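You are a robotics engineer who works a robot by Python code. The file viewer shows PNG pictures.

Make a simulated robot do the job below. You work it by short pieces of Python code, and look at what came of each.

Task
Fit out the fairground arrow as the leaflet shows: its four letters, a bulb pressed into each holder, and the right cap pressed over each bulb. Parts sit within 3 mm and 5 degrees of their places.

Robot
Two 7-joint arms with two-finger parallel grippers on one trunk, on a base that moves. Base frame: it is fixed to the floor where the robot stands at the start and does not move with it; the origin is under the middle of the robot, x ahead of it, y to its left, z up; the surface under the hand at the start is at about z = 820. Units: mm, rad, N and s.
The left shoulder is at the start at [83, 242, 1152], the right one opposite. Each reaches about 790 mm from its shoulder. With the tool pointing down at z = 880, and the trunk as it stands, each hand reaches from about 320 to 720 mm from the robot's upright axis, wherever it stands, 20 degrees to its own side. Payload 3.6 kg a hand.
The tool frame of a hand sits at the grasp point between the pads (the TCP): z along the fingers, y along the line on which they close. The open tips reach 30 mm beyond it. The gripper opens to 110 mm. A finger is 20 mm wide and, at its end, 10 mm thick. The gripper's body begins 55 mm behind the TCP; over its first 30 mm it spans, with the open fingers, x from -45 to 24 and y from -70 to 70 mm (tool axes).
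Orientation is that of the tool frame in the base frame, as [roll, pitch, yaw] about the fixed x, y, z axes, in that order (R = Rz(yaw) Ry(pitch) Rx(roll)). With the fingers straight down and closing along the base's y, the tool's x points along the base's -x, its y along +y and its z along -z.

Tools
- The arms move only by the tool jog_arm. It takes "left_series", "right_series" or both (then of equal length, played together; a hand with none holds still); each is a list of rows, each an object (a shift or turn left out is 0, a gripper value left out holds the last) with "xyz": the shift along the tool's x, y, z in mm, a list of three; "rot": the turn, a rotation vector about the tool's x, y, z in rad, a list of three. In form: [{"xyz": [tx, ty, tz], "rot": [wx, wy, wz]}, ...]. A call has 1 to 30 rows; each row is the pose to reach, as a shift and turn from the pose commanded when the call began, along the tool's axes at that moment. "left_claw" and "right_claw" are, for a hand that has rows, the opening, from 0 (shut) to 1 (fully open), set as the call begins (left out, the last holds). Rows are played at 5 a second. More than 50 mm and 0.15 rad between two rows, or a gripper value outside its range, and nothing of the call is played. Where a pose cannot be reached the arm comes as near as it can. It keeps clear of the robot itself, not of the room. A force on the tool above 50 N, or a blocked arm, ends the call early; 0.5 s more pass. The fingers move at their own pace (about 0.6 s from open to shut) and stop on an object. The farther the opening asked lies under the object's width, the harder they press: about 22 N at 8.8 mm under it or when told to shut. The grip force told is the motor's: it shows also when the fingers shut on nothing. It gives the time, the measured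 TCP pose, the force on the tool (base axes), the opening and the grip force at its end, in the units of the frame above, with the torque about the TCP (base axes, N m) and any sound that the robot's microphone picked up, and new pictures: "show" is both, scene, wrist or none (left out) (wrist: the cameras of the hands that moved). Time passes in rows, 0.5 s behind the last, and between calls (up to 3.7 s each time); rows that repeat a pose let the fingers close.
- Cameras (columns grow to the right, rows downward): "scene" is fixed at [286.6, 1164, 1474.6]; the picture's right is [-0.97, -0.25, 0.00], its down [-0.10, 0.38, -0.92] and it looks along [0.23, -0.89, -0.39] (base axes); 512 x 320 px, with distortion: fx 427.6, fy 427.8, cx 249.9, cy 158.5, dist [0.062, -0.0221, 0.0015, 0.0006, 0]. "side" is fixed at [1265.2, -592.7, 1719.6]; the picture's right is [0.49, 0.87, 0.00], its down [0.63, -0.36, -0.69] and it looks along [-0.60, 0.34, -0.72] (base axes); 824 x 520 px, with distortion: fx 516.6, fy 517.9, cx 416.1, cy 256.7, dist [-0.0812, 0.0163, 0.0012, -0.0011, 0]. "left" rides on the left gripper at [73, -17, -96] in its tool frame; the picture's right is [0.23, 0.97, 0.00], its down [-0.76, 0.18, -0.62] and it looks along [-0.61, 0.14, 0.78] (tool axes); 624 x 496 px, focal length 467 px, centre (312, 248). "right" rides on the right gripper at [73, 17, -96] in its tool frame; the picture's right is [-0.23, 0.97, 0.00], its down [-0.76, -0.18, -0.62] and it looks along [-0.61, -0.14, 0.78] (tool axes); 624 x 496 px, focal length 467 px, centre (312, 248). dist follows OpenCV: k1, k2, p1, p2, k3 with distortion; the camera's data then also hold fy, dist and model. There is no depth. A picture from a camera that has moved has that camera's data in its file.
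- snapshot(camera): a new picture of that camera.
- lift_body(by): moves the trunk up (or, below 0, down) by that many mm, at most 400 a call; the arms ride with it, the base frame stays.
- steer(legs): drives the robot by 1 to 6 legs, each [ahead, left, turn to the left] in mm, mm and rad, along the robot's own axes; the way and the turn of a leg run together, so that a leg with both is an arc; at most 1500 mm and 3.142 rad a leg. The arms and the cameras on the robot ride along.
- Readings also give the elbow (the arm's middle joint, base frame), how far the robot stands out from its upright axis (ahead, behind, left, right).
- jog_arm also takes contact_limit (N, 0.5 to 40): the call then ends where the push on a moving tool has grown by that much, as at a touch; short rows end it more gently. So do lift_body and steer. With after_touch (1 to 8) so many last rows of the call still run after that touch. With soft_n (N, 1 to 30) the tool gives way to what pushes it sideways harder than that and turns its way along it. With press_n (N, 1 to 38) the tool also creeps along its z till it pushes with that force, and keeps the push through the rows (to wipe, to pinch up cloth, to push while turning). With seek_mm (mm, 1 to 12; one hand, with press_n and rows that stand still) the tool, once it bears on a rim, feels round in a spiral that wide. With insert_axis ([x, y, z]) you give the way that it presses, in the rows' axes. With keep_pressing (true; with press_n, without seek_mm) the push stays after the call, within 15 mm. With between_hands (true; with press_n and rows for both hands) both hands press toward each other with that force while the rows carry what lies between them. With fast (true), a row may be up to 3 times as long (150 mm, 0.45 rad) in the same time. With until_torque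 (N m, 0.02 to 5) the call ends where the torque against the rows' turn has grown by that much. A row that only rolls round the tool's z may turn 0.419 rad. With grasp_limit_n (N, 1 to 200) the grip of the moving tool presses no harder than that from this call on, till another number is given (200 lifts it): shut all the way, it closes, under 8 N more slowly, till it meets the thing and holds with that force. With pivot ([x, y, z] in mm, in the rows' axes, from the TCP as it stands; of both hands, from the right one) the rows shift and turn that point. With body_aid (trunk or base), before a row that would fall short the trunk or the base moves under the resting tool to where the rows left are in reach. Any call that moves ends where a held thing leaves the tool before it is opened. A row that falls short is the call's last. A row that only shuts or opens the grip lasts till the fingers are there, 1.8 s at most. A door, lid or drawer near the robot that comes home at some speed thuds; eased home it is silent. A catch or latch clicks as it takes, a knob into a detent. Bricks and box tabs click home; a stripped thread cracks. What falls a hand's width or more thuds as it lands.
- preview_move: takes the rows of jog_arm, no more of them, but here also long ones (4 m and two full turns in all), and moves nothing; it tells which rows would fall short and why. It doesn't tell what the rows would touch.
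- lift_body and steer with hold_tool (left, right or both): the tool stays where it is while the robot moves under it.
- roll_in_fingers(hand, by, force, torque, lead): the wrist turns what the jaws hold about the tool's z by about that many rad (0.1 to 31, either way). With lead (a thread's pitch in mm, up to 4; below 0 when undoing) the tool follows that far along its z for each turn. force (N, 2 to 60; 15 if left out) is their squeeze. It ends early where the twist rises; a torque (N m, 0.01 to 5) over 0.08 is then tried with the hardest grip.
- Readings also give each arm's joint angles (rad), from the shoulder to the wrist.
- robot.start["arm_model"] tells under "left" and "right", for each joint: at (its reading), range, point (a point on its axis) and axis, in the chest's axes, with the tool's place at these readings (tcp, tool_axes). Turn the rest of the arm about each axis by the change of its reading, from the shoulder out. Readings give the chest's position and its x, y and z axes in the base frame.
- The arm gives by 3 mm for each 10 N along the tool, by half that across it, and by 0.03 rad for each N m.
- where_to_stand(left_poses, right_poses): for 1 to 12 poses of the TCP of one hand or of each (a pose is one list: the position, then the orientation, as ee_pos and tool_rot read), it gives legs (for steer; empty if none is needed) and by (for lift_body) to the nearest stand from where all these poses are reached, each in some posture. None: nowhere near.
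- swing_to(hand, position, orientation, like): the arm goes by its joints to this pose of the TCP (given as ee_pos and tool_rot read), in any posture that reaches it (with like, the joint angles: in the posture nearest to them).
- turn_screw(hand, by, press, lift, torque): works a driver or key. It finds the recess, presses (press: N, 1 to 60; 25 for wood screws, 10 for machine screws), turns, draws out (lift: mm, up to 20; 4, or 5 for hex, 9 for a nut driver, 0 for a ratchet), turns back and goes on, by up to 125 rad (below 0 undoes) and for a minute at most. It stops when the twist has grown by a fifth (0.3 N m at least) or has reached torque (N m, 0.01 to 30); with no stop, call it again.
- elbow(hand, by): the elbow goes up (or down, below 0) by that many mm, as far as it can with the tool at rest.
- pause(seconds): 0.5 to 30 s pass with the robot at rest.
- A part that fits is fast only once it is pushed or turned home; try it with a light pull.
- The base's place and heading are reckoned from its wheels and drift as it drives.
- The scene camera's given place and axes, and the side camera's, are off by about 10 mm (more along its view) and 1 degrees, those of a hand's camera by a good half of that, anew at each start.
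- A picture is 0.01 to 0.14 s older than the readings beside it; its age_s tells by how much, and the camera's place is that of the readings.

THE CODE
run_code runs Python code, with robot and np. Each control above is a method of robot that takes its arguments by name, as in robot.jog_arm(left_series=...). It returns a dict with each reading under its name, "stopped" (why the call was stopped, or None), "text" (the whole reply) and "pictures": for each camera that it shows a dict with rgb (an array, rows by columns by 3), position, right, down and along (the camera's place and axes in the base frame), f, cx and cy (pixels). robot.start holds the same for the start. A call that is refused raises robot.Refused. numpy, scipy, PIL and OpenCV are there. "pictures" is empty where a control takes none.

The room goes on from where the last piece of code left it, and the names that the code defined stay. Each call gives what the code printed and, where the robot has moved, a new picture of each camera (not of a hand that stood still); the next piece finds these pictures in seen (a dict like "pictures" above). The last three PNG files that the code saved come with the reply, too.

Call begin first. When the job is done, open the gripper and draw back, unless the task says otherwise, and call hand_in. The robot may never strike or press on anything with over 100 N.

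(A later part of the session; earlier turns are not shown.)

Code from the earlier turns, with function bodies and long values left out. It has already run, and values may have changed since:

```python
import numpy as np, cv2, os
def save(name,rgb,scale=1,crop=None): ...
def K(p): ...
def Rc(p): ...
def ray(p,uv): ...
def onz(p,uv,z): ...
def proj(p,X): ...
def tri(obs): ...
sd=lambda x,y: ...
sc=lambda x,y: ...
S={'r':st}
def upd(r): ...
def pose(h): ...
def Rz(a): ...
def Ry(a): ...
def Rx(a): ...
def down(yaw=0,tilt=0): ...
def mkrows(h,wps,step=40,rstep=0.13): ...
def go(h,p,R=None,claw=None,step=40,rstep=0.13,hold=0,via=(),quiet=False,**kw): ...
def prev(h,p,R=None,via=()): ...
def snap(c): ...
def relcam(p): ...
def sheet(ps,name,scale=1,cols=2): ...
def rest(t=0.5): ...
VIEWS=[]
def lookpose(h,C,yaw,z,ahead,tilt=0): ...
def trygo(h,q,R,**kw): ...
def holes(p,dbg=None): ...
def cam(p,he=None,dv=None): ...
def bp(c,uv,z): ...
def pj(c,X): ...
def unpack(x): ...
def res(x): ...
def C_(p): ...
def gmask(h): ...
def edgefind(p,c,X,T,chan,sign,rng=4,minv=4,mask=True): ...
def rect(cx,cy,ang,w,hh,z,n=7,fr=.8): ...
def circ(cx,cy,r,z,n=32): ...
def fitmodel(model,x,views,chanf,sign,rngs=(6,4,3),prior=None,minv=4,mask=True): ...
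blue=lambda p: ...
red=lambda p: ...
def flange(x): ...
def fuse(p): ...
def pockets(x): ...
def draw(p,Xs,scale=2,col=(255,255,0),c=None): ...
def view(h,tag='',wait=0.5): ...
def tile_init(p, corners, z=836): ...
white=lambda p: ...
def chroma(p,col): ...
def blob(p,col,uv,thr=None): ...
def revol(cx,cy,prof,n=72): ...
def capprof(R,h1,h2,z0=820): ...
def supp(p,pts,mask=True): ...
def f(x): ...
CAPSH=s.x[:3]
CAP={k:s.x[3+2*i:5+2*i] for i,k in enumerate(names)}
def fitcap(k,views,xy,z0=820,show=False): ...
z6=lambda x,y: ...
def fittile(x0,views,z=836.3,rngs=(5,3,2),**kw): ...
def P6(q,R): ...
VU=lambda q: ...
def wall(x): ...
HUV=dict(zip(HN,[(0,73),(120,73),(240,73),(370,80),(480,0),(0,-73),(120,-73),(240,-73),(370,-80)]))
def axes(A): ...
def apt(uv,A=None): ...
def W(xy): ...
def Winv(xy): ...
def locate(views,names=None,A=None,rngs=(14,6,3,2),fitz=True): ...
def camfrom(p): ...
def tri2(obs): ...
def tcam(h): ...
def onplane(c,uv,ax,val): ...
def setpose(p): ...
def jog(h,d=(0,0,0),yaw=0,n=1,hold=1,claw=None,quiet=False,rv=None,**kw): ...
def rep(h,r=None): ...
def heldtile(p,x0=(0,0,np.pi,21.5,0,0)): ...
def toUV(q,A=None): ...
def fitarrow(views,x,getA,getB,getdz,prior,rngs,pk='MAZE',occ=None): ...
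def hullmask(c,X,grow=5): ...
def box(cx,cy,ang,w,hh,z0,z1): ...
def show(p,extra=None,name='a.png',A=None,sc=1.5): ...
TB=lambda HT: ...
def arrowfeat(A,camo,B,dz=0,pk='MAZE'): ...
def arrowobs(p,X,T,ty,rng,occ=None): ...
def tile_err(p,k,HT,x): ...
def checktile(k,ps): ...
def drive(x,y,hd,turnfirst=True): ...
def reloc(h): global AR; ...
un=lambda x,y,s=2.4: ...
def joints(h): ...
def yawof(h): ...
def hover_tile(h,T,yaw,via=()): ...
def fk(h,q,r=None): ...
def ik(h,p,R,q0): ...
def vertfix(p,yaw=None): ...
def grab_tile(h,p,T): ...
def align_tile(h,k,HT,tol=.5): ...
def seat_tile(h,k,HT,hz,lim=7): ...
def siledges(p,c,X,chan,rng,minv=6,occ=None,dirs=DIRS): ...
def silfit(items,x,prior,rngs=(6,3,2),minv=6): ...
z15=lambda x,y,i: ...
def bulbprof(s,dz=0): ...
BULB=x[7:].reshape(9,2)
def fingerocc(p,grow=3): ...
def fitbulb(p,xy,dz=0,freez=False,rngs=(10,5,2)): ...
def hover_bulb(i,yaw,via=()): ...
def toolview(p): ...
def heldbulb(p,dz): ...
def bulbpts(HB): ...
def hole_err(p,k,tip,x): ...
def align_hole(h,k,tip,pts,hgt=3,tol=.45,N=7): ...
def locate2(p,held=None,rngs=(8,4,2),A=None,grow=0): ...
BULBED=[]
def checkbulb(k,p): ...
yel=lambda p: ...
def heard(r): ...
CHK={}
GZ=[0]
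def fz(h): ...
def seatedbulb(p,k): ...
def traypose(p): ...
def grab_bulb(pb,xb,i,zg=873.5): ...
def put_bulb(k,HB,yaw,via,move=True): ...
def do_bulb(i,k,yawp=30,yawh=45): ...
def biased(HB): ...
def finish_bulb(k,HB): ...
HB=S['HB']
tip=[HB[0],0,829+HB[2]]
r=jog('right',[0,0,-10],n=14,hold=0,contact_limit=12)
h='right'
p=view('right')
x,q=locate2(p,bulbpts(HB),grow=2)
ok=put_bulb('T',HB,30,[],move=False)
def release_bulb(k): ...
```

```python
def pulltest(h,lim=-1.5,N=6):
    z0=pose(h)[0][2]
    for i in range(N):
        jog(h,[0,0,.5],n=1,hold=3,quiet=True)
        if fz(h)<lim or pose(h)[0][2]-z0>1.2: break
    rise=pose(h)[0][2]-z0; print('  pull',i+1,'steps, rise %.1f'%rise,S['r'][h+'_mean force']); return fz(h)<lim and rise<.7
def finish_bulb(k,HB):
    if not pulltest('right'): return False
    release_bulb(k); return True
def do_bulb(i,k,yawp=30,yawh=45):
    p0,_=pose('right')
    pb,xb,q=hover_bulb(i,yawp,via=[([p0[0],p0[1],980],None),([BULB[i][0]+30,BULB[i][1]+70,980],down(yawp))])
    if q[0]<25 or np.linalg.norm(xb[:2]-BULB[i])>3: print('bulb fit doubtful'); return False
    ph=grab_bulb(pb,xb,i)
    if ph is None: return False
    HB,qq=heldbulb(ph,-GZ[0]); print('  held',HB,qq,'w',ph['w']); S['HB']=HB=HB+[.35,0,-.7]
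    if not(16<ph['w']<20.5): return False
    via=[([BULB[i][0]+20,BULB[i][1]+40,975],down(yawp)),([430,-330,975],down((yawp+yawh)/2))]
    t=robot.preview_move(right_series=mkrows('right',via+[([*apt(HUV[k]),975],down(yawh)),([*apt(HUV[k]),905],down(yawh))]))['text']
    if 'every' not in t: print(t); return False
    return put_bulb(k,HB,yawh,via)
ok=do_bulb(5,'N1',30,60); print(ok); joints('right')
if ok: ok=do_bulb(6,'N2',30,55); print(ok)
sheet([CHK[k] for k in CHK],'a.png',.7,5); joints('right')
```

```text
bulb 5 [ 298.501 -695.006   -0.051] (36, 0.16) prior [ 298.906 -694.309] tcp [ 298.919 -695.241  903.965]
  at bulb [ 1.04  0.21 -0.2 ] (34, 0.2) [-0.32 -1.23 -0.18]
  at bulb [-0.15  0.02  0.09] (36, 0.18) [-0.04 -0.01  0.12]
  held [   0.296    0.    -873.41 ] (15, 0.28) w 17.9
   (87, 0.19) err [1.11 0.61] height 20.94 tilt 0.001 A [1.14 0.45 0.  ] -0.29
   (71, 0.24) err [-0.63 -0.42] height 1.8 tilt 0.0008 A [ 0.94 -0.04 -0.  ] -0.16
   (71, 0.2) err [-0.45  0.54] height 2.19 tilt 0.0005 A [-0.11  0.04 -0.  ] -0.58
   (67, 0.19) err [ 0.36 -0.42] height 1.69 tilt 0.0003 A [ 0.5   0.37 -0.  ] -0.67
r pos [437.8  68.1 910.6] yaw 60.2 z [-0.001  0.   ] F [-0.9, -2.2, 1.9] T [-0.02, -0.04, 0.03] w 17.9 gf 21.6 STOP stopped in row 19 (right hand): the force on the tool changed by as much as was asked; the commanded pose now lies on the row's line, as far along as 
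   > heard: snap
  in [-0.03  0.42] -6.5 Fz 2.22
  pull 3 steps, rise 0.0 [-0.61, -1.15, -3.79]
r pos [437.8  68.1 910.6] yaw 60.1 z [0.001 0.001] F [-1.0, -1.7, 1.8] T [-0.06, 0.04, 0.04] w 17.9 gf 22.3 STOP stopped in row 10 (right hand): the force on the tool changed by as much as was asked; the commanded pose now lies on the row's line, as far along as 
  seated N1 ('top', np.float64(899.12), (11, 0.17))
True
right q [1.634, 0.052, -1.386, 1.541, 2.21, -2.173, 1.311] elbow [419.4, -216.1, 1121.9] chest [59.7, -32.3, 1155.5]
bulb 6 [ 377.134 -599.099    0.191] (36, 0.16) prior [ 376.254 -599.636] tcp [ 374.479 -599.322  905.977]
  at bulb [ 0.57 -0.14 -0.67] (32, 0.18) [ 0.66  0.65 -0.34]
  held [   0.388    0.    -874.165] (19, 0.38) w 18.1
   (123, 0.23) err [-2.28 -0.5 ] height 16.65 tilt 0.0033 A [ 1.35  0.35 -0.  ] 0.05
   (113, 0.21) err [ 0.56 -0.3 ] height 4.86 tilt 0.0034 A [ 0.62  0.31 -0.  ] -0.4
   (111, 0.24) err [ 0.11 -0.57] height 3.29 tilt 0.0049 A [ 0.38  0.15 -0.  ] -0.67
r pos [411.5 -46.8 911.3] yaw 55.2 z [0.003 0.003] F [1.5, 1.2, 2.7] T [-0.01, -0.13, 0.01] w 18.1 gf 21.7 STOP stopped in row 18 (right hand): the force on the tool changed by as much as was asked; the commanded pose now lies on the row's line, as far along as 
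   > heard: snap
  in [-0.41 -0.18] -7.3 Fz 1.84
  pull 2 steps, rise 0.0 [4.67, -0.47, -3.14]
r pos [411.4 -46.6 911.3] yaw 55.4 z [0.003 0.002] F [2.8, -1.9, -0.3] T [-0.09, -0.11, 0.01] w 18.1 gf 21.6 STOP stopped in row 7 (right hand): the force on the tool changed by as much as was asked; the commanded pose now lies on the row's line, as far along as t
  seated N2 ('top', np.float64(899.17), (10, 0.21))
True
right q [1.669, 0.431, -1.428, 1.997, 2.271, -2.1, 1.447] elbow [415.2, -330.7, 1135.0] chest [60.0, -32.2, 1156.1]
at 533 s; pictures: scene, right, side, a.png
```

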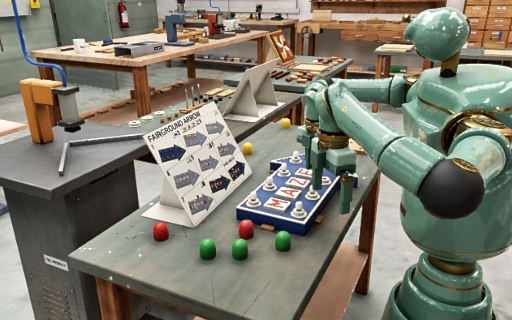

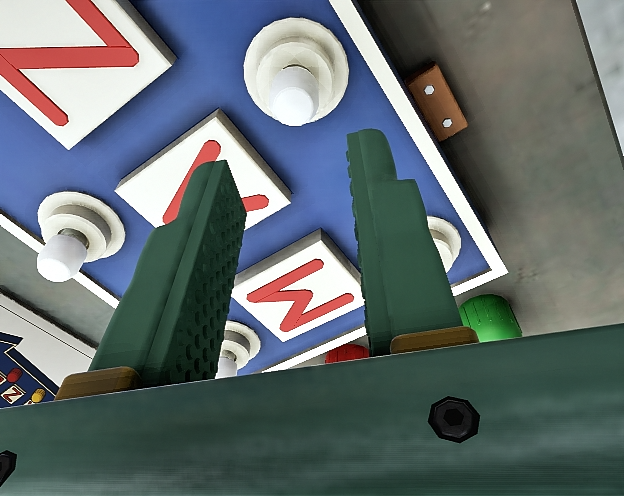

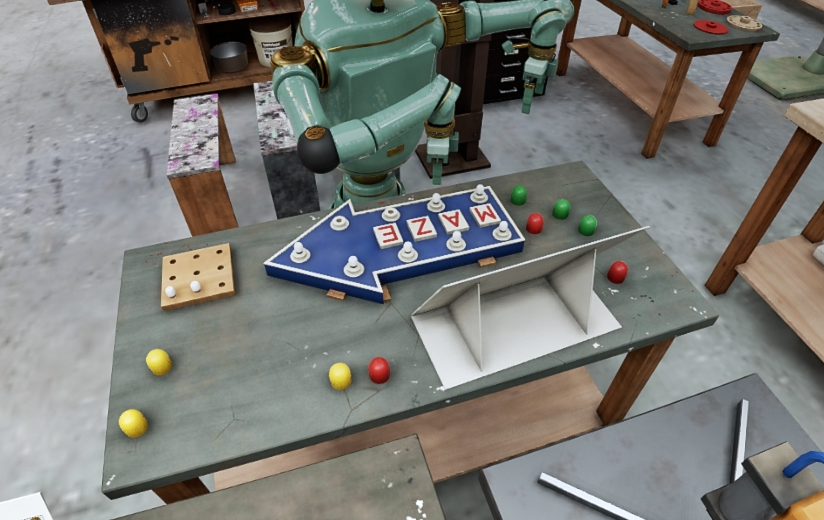

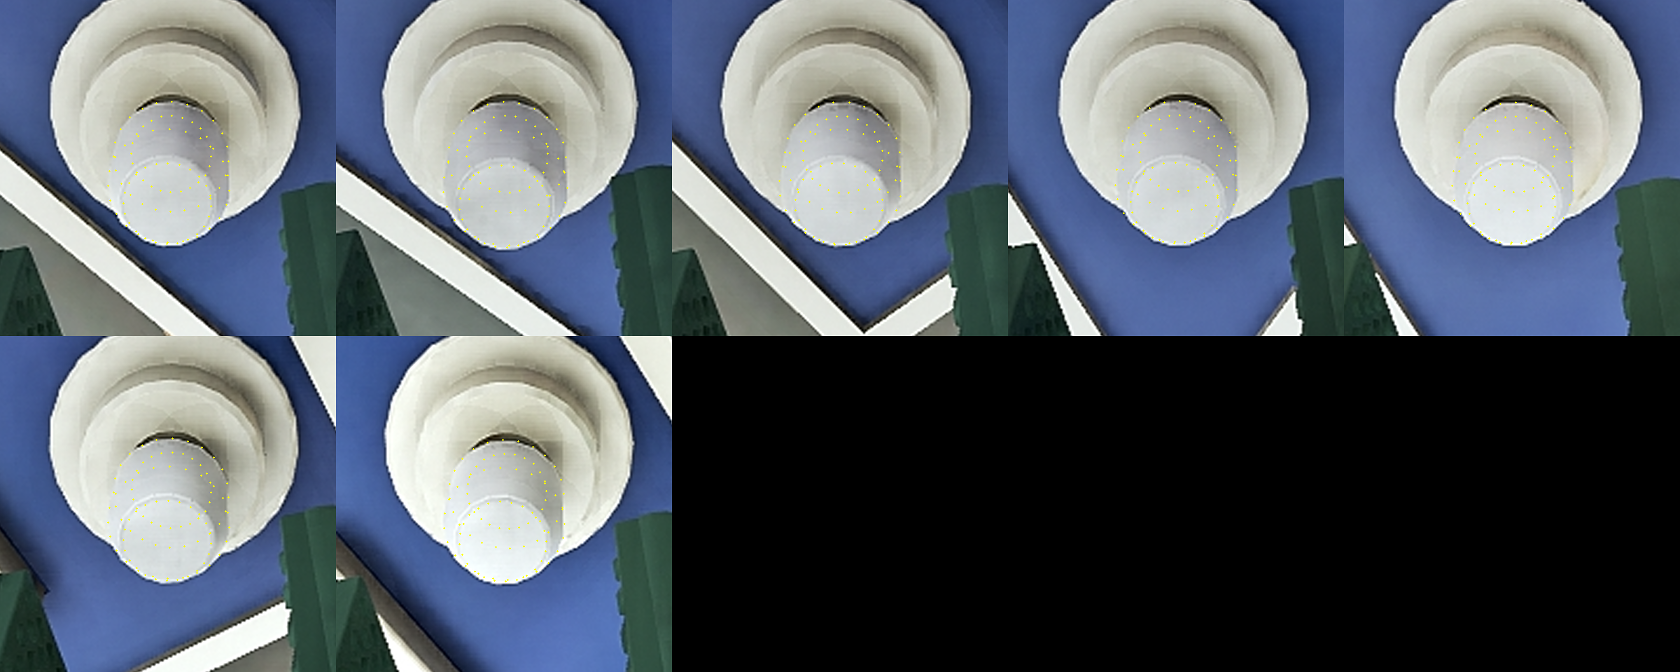

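```python
ok=do_bulb(7,'N3',30,50); print(ok); joints('right')
if ok: ok=do_bulb(8,'N4',30,45); print(ok)
sheet([CHK[k] for k in CHK],'a.png',.6,5); joints('right')
```

```text
bulb 7 [ 363.991 -652.856   -0.089] (36, 0.2) prior [ 364.268 -652.962] tcp [ 360.626 -654.257  903.028]
  at bulb [-0.58 -0.79  0.97] (34, 0.23) [0.61 0.3  0.07]
  at bulb [-0.6  -0.77  0.96] (36, 0.23) [0.59 0.3  0.  ]
  at bulb [ 0.03 -0.49  1.38] (35, 0.25) [ 0.74 -0.79 -0.96]
  held [  -0.225    0.    -872.117] (17, 0.36) w 18.0
   (146, 0.24) err [-0.79 -0.15] height 20.13 tilt 0.0057 A [ 0.33  0.53 -0.  ] -0.55
   (134, 0.25) err [-0.99 -0.1 ] height 3.56 tilt 0.0013 A [ 1.25 -0.1  -0.  ] -0.59
   (132, 0.27) err [-0.48  0.04] height 3.07 tilt 0.0016 A [ 0.71 -0.09 -0.  ] -0.72
r pos [ 385.7 -163.6  910.4] yaw 49.9 z [0.002 0.003] F [-1.1, -0.6, 1.4] T [0.07, 0.0, 0.03] w 17.9 gf 21.3 STOP stopped in row 17 (right hand): the force on the tool changed by as much as was asked; the commanded pose now lies on the row's line, as far along as 
   > heard: snap
  in [-0.25 -0.03] -6.8 Fz 1.42
  pull 1 steps, rise 0.0 [-0.54, -3.84, -1.59]
r pos [ 385.7 -163.6  910.4] yaw 49.9 z [0.001 0.003] F [-1.1, -0.6, 1.8] T [0.03, -0.03, 0.03] w 17.9 gf 22.2 STOP stopped in row 8 (right hand): the force on the tool changed by as much as was asked; the commanded pose now lies on the row's line, as far along as t
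  seated N3 ('top', np.float64(899.17), (10, 0.26))
True
right q [1.648, 0.84, -1.408, 2.318, 2.279, -2.068, 1.436] elbow [366.6, -448.3, 1137.4] chest [58.2, -32.7, 1158.8]
bulb 8 [ 351.886 -706.275   -0.158] (36, 0.2) prior [ 352.226 -706.278] tcp [ 351.594 -706.093  908.725]
  at bulb [ 0.54 -0.07  0.29] (34, 0.19) [ 0.67 -0.3   0.52]
  held [   0.579    0.    -873.206] (17, 0.43) w 18.3
   (147, 0.23) err [-1.85  1.86] height 20.91 tilt 0.0018 A [ 0.08 -0.34  0.  ] -0.83
   (130, 0.26) err [ 0.81 -1.88] height 3.06 tilt 0.0037 A [-0.49  1.15  0.  ] -0.58
   (128, 0.25) err [ 0.16 -0.91] height 2.74 tilt 0.0027 A [0.79 0.5  0.  ] -0.5
   (129, 0.28) err [ 0.13 -0.96] height 2.77 tilt 0.0027 A [0.83 0.47 0.  ] -0.52
   (130, 0.28) err [-0.49 -0.03] height 3.44 tilt 0.0025 A [-0.07  0.07  0.  ] -0.44
r pos [ 348.6 -289.6  910.7] yaw 44.8 z [ 0.003 -0.001] F [-0.6, -4.0, 2.6] T [-0.12, -0.02, 0.05] w 18.3 gf 22.1 STOP stopped in row 17 (right hand): the force on the tool changed by as much as was asked; the commanded pose now lies on the row's line, as far along as 
   > heard: snap
  in [-0.25  0.02] -6.77 Fz 1.47
  pull 3 steps, rise 0.0 [2.4, -1.81, -3.93]
r pos [ 348.6 -289.7  910.7] yaw 44.8 z [0.002 0.001] F [-1.4, -0.5, 1.2] T [-0.11, 0.01, 0.01] w 18.3 gf 22.6 STOP stopped in row 8 (right hand): the force on the tool changed by as much as was asked; the commanded pose now lies on the row's line, as far along as t
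  seated N4 ('top', np.float64(899.5), (10, 0.11))
True
right q [1.468, 1.372, -1.302, 2.508, 2.19, -1.974, 1.129] elbow [238.5, -555.7, 1138.5] chest [57.4, -32.7, 1159.0]
at 598 s; pictures: scene, right, side, a.png
```

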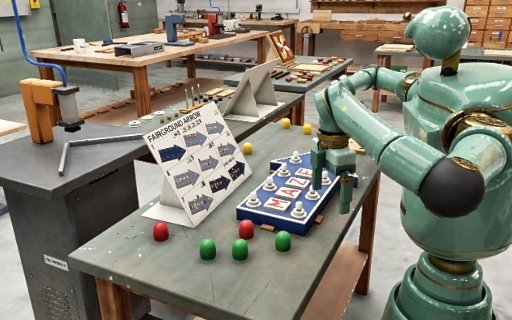

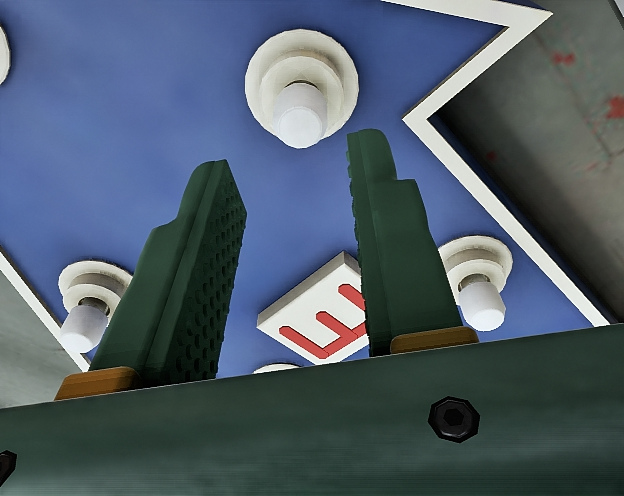

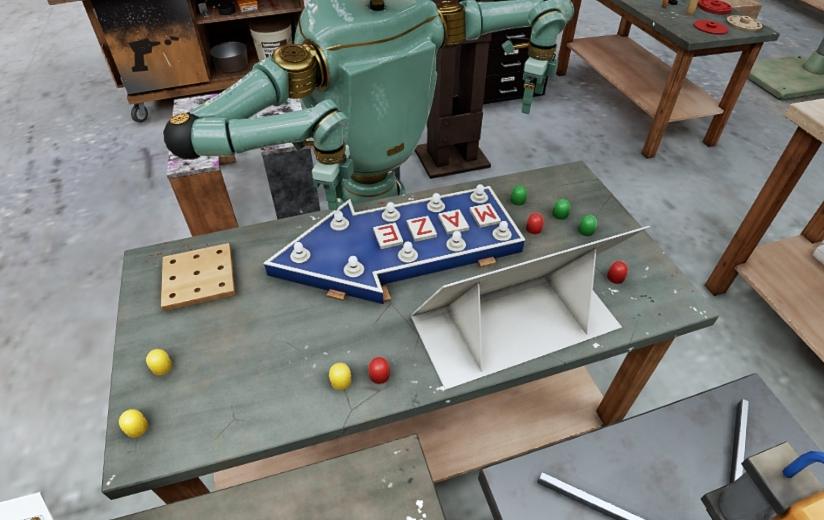

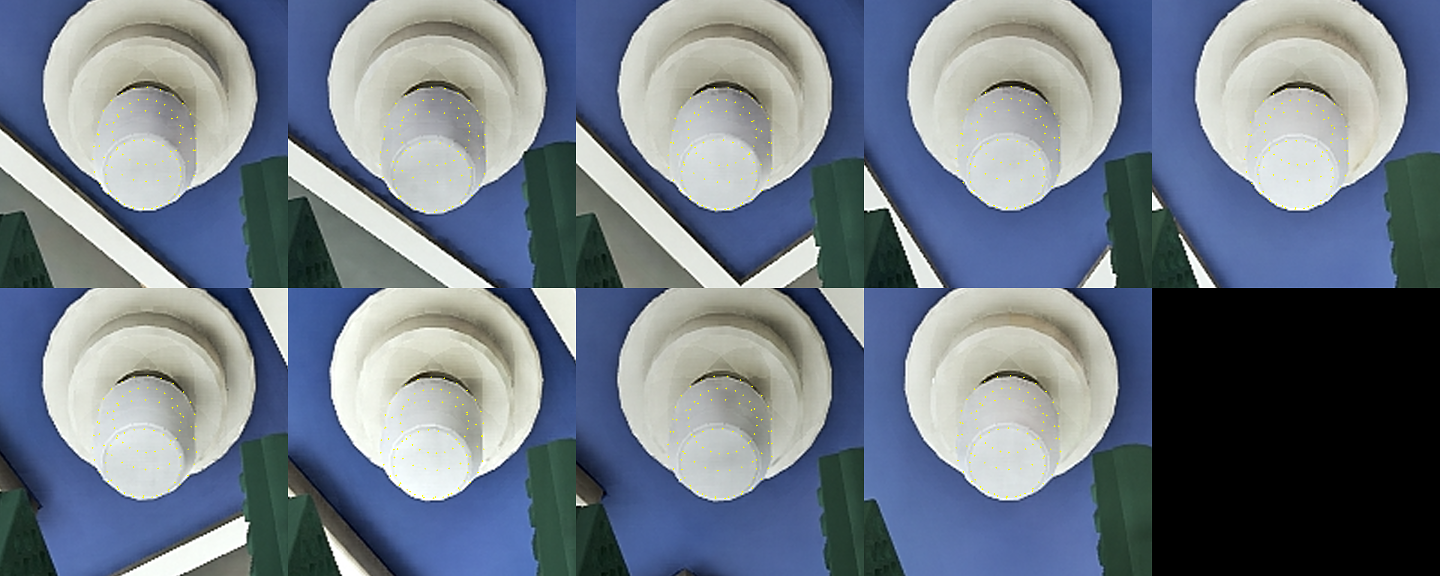

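```python
def retest(k,yaw):
    h='right'; p0,_=pose(h)
    go(h,[*apt(HUV[k]),945],down(yaw),claw=.3,via=[([p0[0],p0[1],975],None),([*apt(HUV[k]),975],down(yaw))],quiet=True,hold=1)
    p=view(h); x,q=locate2(p); d,hz=hole_err(p,k,[0,0,-38],x)
    jog(h,[*d,-hz],rv=vertfix(p),n=4,hold=2,contact_limit=4,quiet=True)
    for i in range(4):
        p=view(h); x,q=locate2(p); d,hz=hole_err(p,k,[0,0,-38],x); print('  ',k,d.round(2),hz.round(1))
        if abs((p['R'].T@np.r_[d,0])[1])<.5 or i==3: break
        jog(h,[*(d*.6),0],hold=2,quiet=True)
    r=jog(h,claw=0,hold=6,grasp_limit_n=15)
    ok=pulltest(h,-2.3,7); print(k,'fast' if ok else 'NOT PROVEN')
    if ok:
        jog(h,[0,0,-6],n=10,hold=0,contact_limit=7,quiet=True); jog(h,claw=.3,hold=3,quiet=True); jog(h,[0,0,65],n=3,quiet=True)
    return ok
for k,y in(('N3',50),('F3',40),('F2',45)):
    if not retest(k,y): break
```

```text
N3 [-1.15 -0.01] 0.7
   N3 [-0.62  0.2 ] 0.4
   N3 [ 0.13 -0.7 ] -0.2
   N3 [-0.59  0.23] -0.6
r pos [ 385.5 -165.3  910.4] yaw 50.1 z [-0.003  0.002] F [0.09, 0.08, -0.02] T [-0.03, -0.01, -0.02] w 18.4 gf 13.3 
   > heard: pop
  pull 7 steps, rise 2.2 [0.04, 0.21, -0.39]
N3 NOT PROVEN
at 615 s; pictures: scene, right, side
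```

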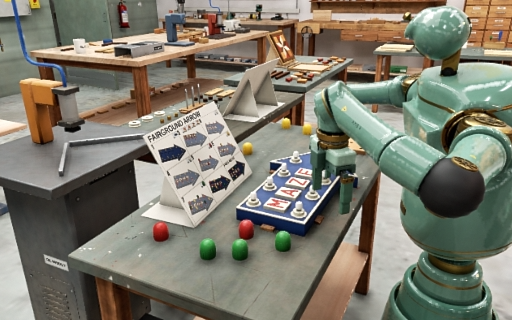

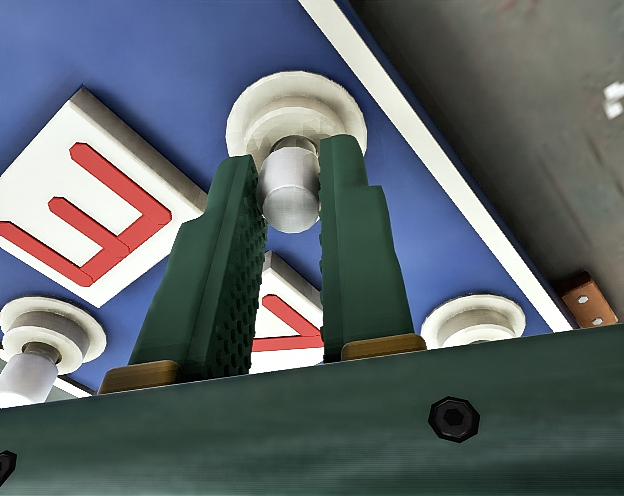

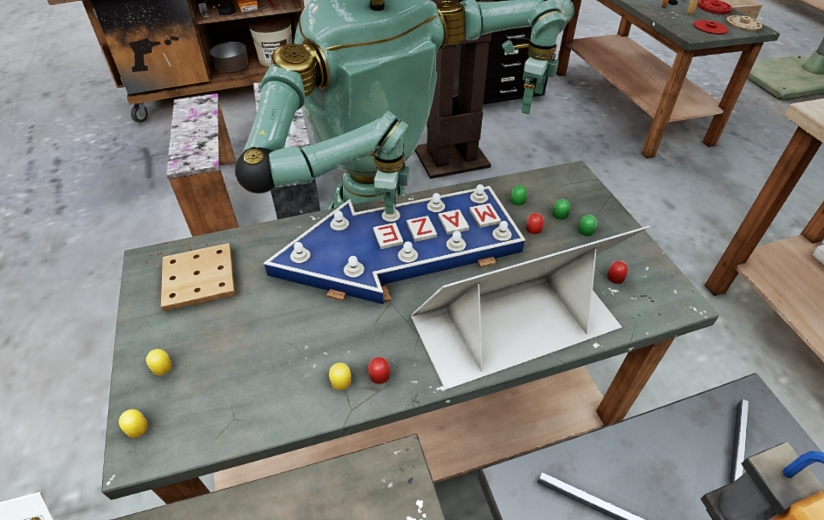

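```python
SOUNDS=[]
def upd(r):
    S['r']=r
    for l in r['text'].split('\n'):
        if 'heard' in l: SOUNDS.append((r.get('clock'),l)); print('   !!',r.get('clock'),l)
    return r
BULBED.remove('N3')
jog('right',claw=0,hold=3,grasp_limit_n=20,quiet=True)
jog('right',[0,0,25],n=8,hold=2,contact_limit=6)
ph=view('right'); HB,qq=heldbulb(ph,-873.3); print(HB,qq,ph['w']); S['HB']=HB=HB+[.2,0,-.4]
def pulltest(h,lim=-2.0,N=7):
    z0=pose(h)[0][2]
    for i in range(N):
        jog(h,[0,0,.4],n=1,hold=3,quiet=True)
        if fz(h)<lim or pose(h)[0][2]-z0>1.2: break
    rise=pose(h)[0][2]-z0; print('  pull',i+1,'steps, rise %.1f'%rise,S['r'][h+'_mean force']); return fz(h)<lim and rise<.7
print(put_bulb('N3',HB,50,[],move=False))
sheet([CHK['N3']],'a.png',1,1)
```

```text
r pos [ 386.9 -163.6  937.6] yaw 50.1 z [-0.001  0.002] F [0.11, 0.27, 0.09] T [0.0, 0.0, 0.02] w 18.1 gf 21.7 
[  -0.059    0.    -873.3  ] (15, 0.23) 18.1
   (147, 0.25) err [-0.97 -0.35] height 20.73 tilt 0.0017 A [ 0.72  0.21 -0.  ] -0.31
   (130, 0.25) err [ 0.4  -0.38] height 2.69 tilt 0.0017 A [-0.07  0.76  0.  ] -0.59
   !! 624.6 heard: snap
r pos [ 384.8 -164.5  910.7] yaw 50.1 z [0.001 0.002] F [1.4, 0.6, 1.8] T [0.02, -0.05, 0.01] w 18.1 gf 22.2 STOP stopped in row 19 (right hand): the force on the tool changed by as much as was asked; the commanded pose now lies on the row's line, as far along as 
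   > heard: snap
  in [-0.44 -0.15] -7.26 Fz 1.52
  pull 4 steps, rise 0.0 [3.8, 1.88, -4.91]
r pos [ 384.7 -164.5  910.7] yaw 50.1 z [0.003 0.001] F [2.1, 0.2, 2.3] T [-0.03, -0.04, -0.01] w 18.1 gf 22.0 STOP stopped in row 10 (right hand): the force on the tool changed by as much as was asked; the commanded pose now lies on the row's line, as far along as 
  seated N3 ('top', np.float64(899.25), (10, 0.09))
True
at 634 s; pictures: scene, right, side, a.png
```

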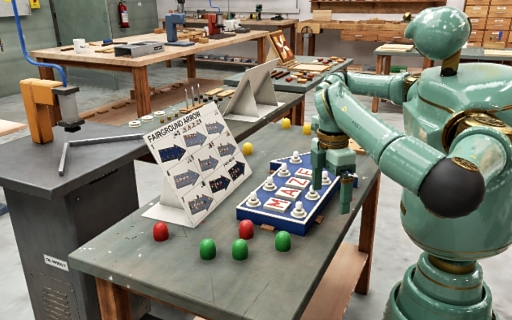

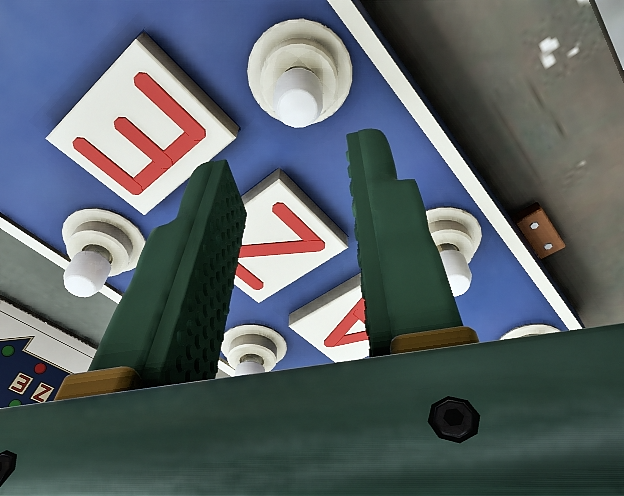

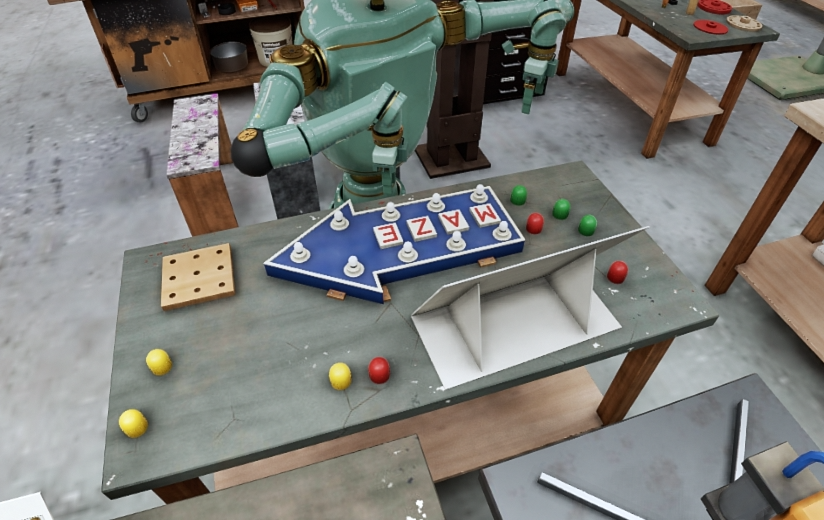

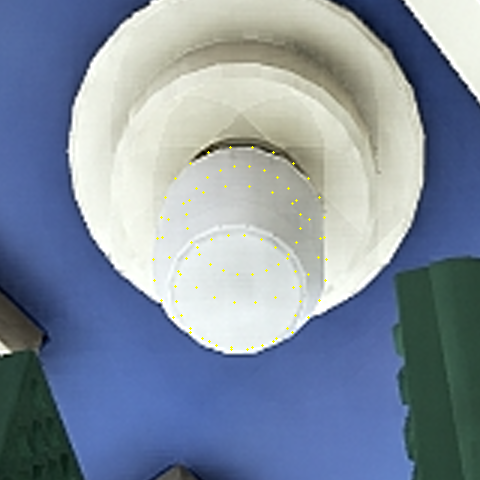

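```python
go('right',[360,-400,1040],down(20),claw=1,via=[([400,-200,1010],None)])
drive(55,30,-40)
go('left',[500,60,1040],down(-30))
p=reloc('left'); _=show(p); joints('left')
```

```text
r pos [ 359.4 -399.4 1038.2] yaw 19.9 z [ 0.002 -0.003] F [0.4, -0.3, 0.0] T [0.0, 0.01, -0.01] w 109.9 gf 0.0 
base [58.3, 28.3, -0.719] None
l pos [ 537.8  -11.3 1060.4] yaw -15.3 z [-0.006  0.004] F [-0.4, 0.3, -0.3] T [-0.04, 0.05, 0.02] w 109.6 gf 0.0 
r pos [  26.3 -479.4 1039.1] yaw -28.9 z [-0.003 -0.003] F [-0.2, -0.1, 0.2] T [-0.02, 0.02, 0.0] w 109.9 gf 0.0 
l pos [ 499.1   59.6 1041.1] yaw -29.7 z [ 0.002 -0.   ] F [0.2, 0.2, 0.3] T [-0.02, 0.0, 0.0] w 109.6 gf 0.0 
reloc [508.764  52.972  -0.224  -0.426] (73, 0.09) [508.767  52.949  -0.224  -0.46 ] (118, 0.1) shift [-0.401 -0.972 -0.003]
left q [1.829, 1.433, -1.321, 2.473, 2.618, -2.203, 2.046] elbow [531.7, 341.4, 1167.4] chest [104.0, -11.4, 1156.9]
at 642 s; pictures: scene, right, left, side, a.png
```

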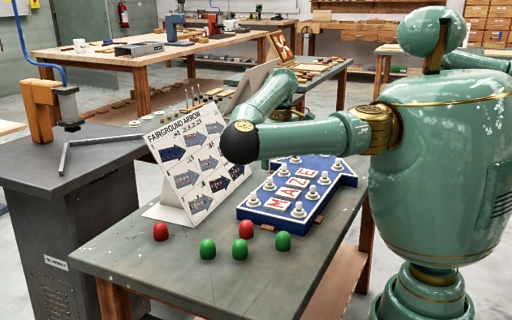

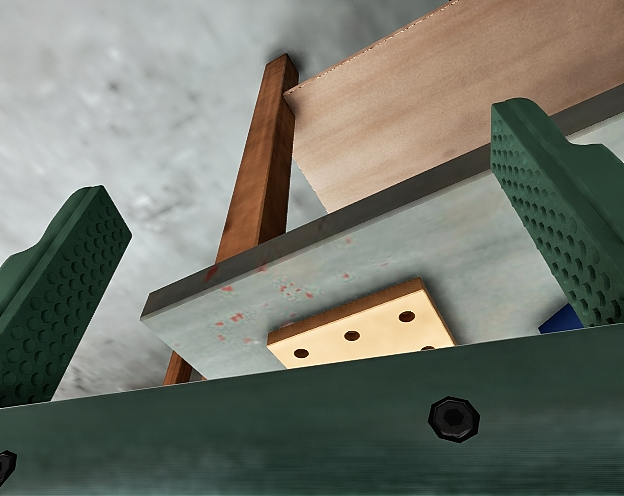

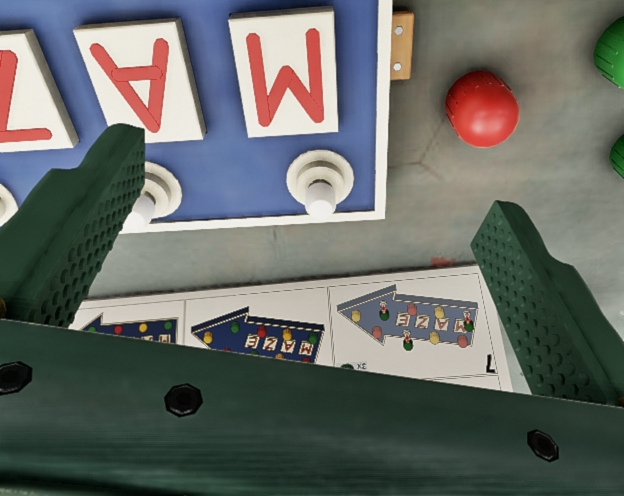

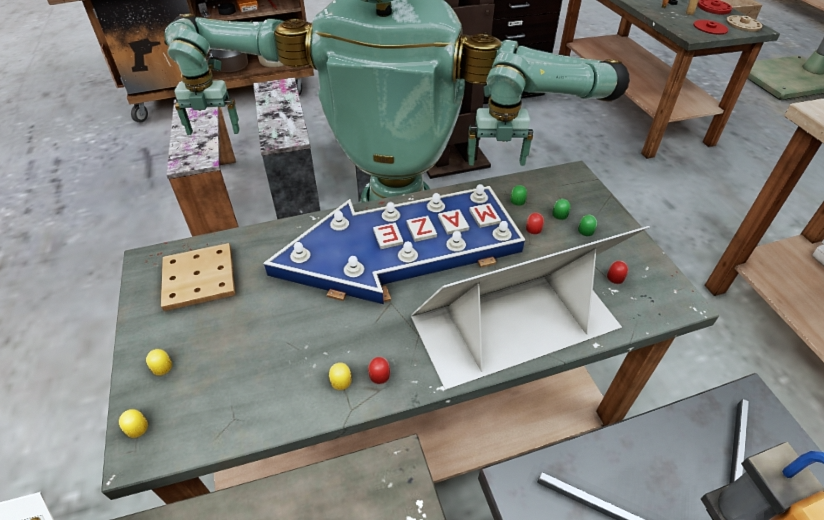

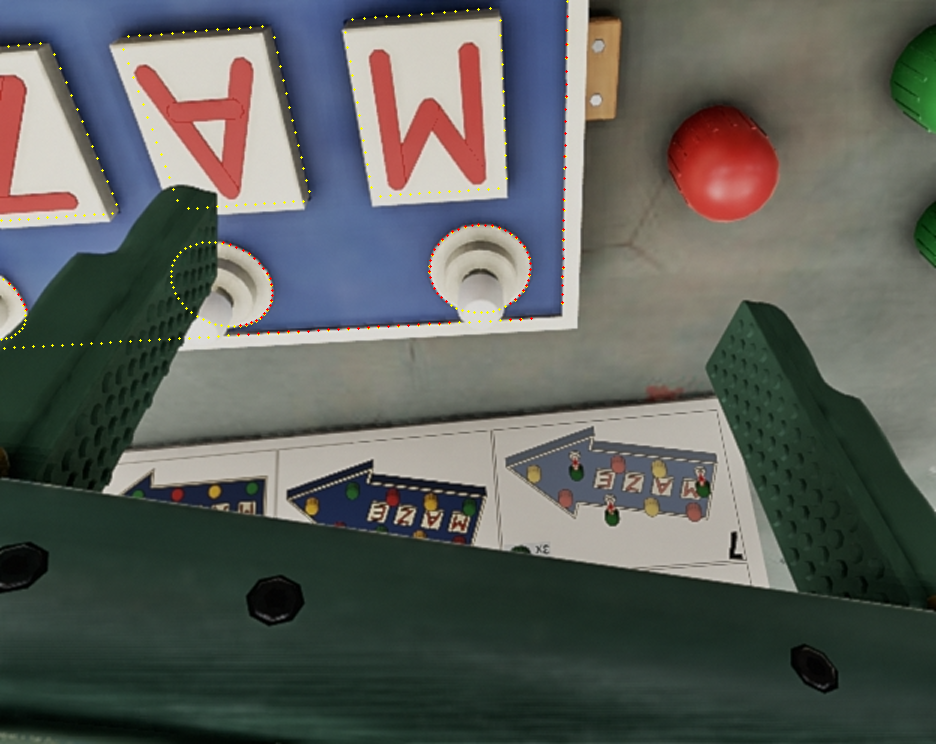

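```python
cxy,q=fitcap('r1',[p],W(CAP['r1'])); print(cxy,q,W(CAP['r1']))
CV=[]
for off,z,yw,cl in [((-60,-10),940,-5,1),((25,55),935,-125,1),((0,0),915,-60,.58)]:
    go('left',[cxy[0]+off[0],cxy[1]+off[1],z],down(yw),claw=cl,quiet=True,via=[([cxy[0]+off[0],cxy[1]+off[1],960],down(yw))]); CV.append(view('left'))
def capchan(p,col): return cv2.GaussianBlur(chroma(p,col),(0,0),.5)*300
def capprof(R,h1,h2,z0=820,pw=1.): return [(R,z0)]+[(R*np.cos(a)**pw,z0+h1+(h2-h1)*np.sin(a)**pw) for a in np.linspace(0,np.pi/2-1e-3,14)]
items=[(v,lambda x:revol(x[0],x[1],capprof(*x[2:5],819.8,x[5])),capchan(v,'r'),fingerocc(v)) for v in CV+[p]]
x,q=silfit(items,[*cxy,*CAPSH,1],[5,5,3,9,5,.5],(10,6,3),minv=4); print(x,q)
sheet([draw(v,revol(x[0],x[1],capprof(*x[2:5],819.8,x[5])[::2],24),1.3) for v in CV],'a.png',1,2)
```

```text
[572.413 151.653] (1, 0.16) [573.328 151.166]
[573.966 151.591  19.882  28.243  53.889   1.234] (144, 0.48)
at 651 s; pictures: scene, left, side, a.png
```

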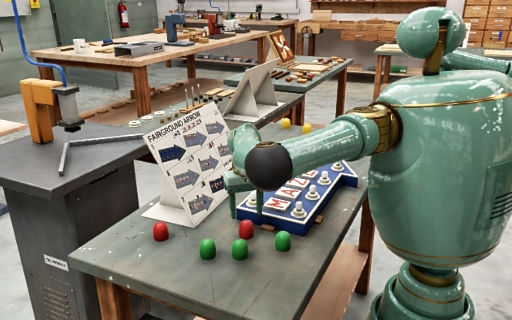

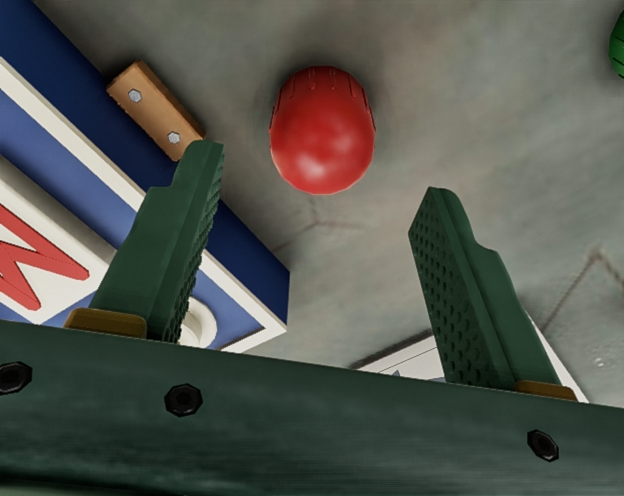

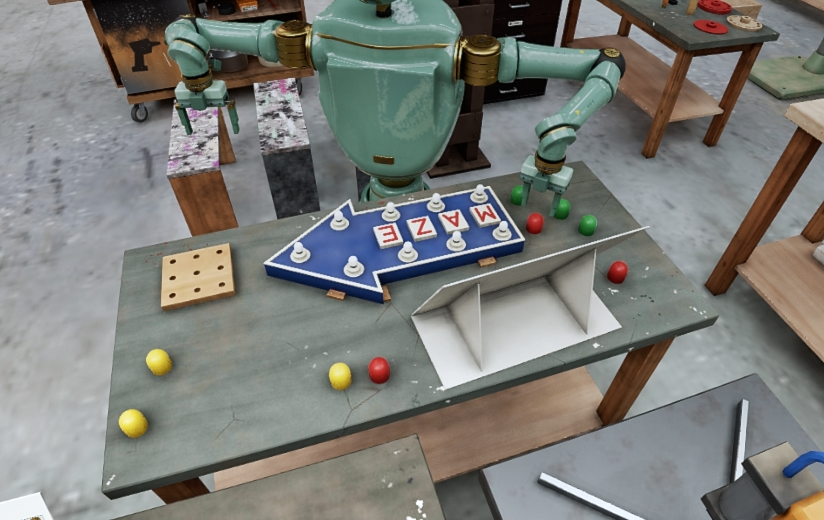

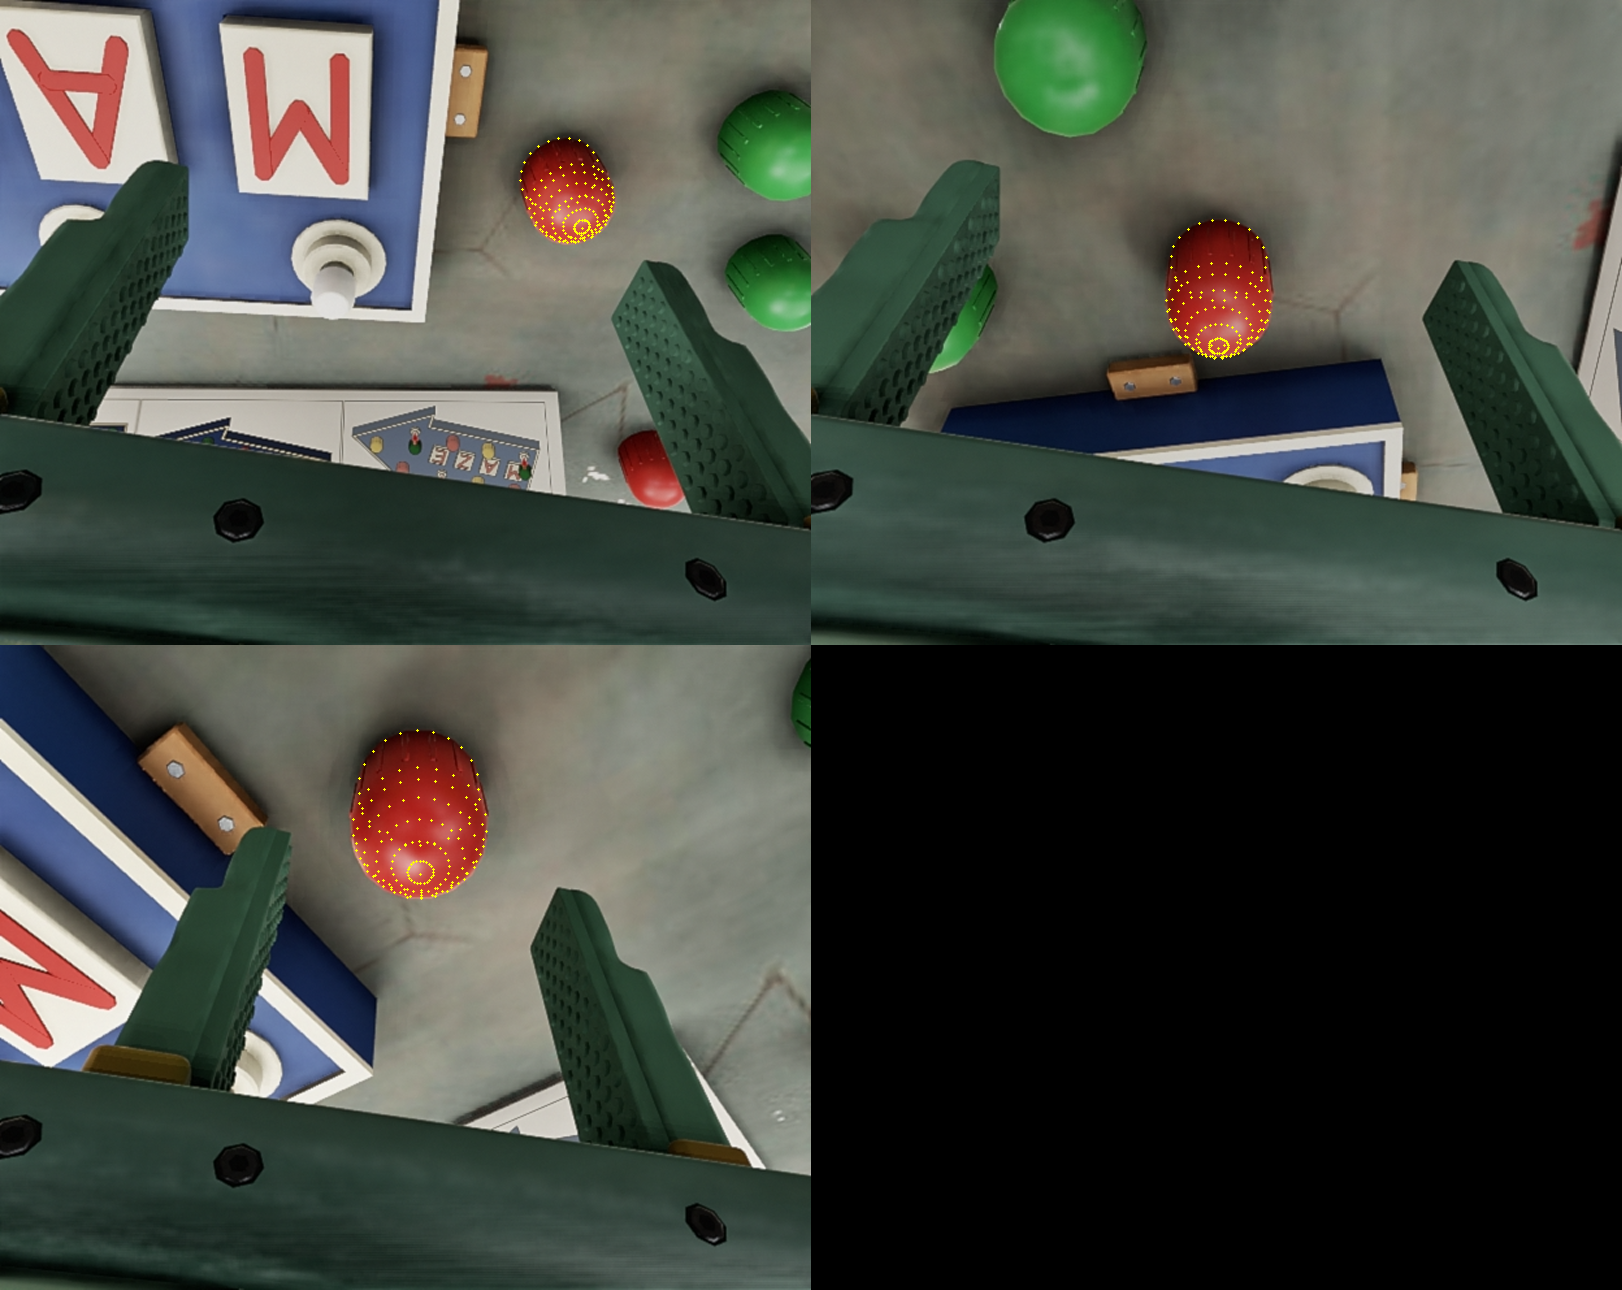

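```python
CS=x[2:].copy()
def capm(cx,cy,z0): return revol(cx,cy,capprof(*CS[:3],z0,CS[3]))
def fitcap2(p,col,xy,z0=819.8,rngs=(14,7,3)):
    return silfit([(p,lambda x:capm(x[0],x[1],z0),capchan(p,col),fingerocc(p))],xy,[5,5],rngs,minv=4)
def grab_cap(h,p,col,xy,zg=860):
    xy,q=fitcap2(p,col,xy); print('  cap',xy,q,'tcp',p['tcp'])
    if q[0]<24: return None
    jog(h,np.r_[xy,zg]-p['tcp'],rv=vertfix(p),n=5,hold=2,contact_limit=4,quiet=True)
    if S['r']['stopped']: return None
    for k in range(3):
        p=view(h); xy,q=fitcap2(p,col,xy); d=np.r_[xy,zg]-p['tcp']; print('  at cap',d.round(2),q)
        if np.linalg.norm(d[:2])<1.2 or k==2: break
        jog(h,d*[.7,.7,0],hold=2,quiet=True)
    jog(h,claw=0,hold=7,grasp_limit_n=25); gz=(p['tcp'][2]+pose(h)[0][2])/2
    jog(h,(0,0,30),n=4,hold=1,quiet=True)
    p=view(h); HC,qq=heldcap(p,col,819.8-gz); print('  held',HC,qq,'w',p['w'],'tilt',p['R'][:2,2]); return p,HC
def heldcap(p,col,z0):
    q=toolview(p); x,qq=silfit([(q,lambda x:capm(x[0],0,z0),capchan(p,col),fingerocc(p,1))],[0],[2],(8,4,3),minv=4); return np.array([x[0],0,z0]),qq
ph,HC=grab_cap('left',CV[-1],'r',x[:2])
save('a.png',draw(toolview(ph),revol(HC[0],0,capprof(*CS[:3],HC[2],CS[3])[::2],24),3)[150:1050,500:1400])
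```

```text
cap [573.726 151.548] (36, 0.46) tcp [572.817 152.332 915.603]
  at cap [0.39 0.41 0.27] (32, 0.55)
l pos [573.5 150.8 860.1] yaw -60.0 z [0.001 0.001] F [0.03, 0.1, 0.98] T [0.05, -0.03, -0.03] w 37.7 gf 21.9 
  held [ -0.578   0.    -40.115] (20, 0.62) w 37.7 tilt [0.    0.001]
at 658 s; pictures: scene, left, side, a.png
```

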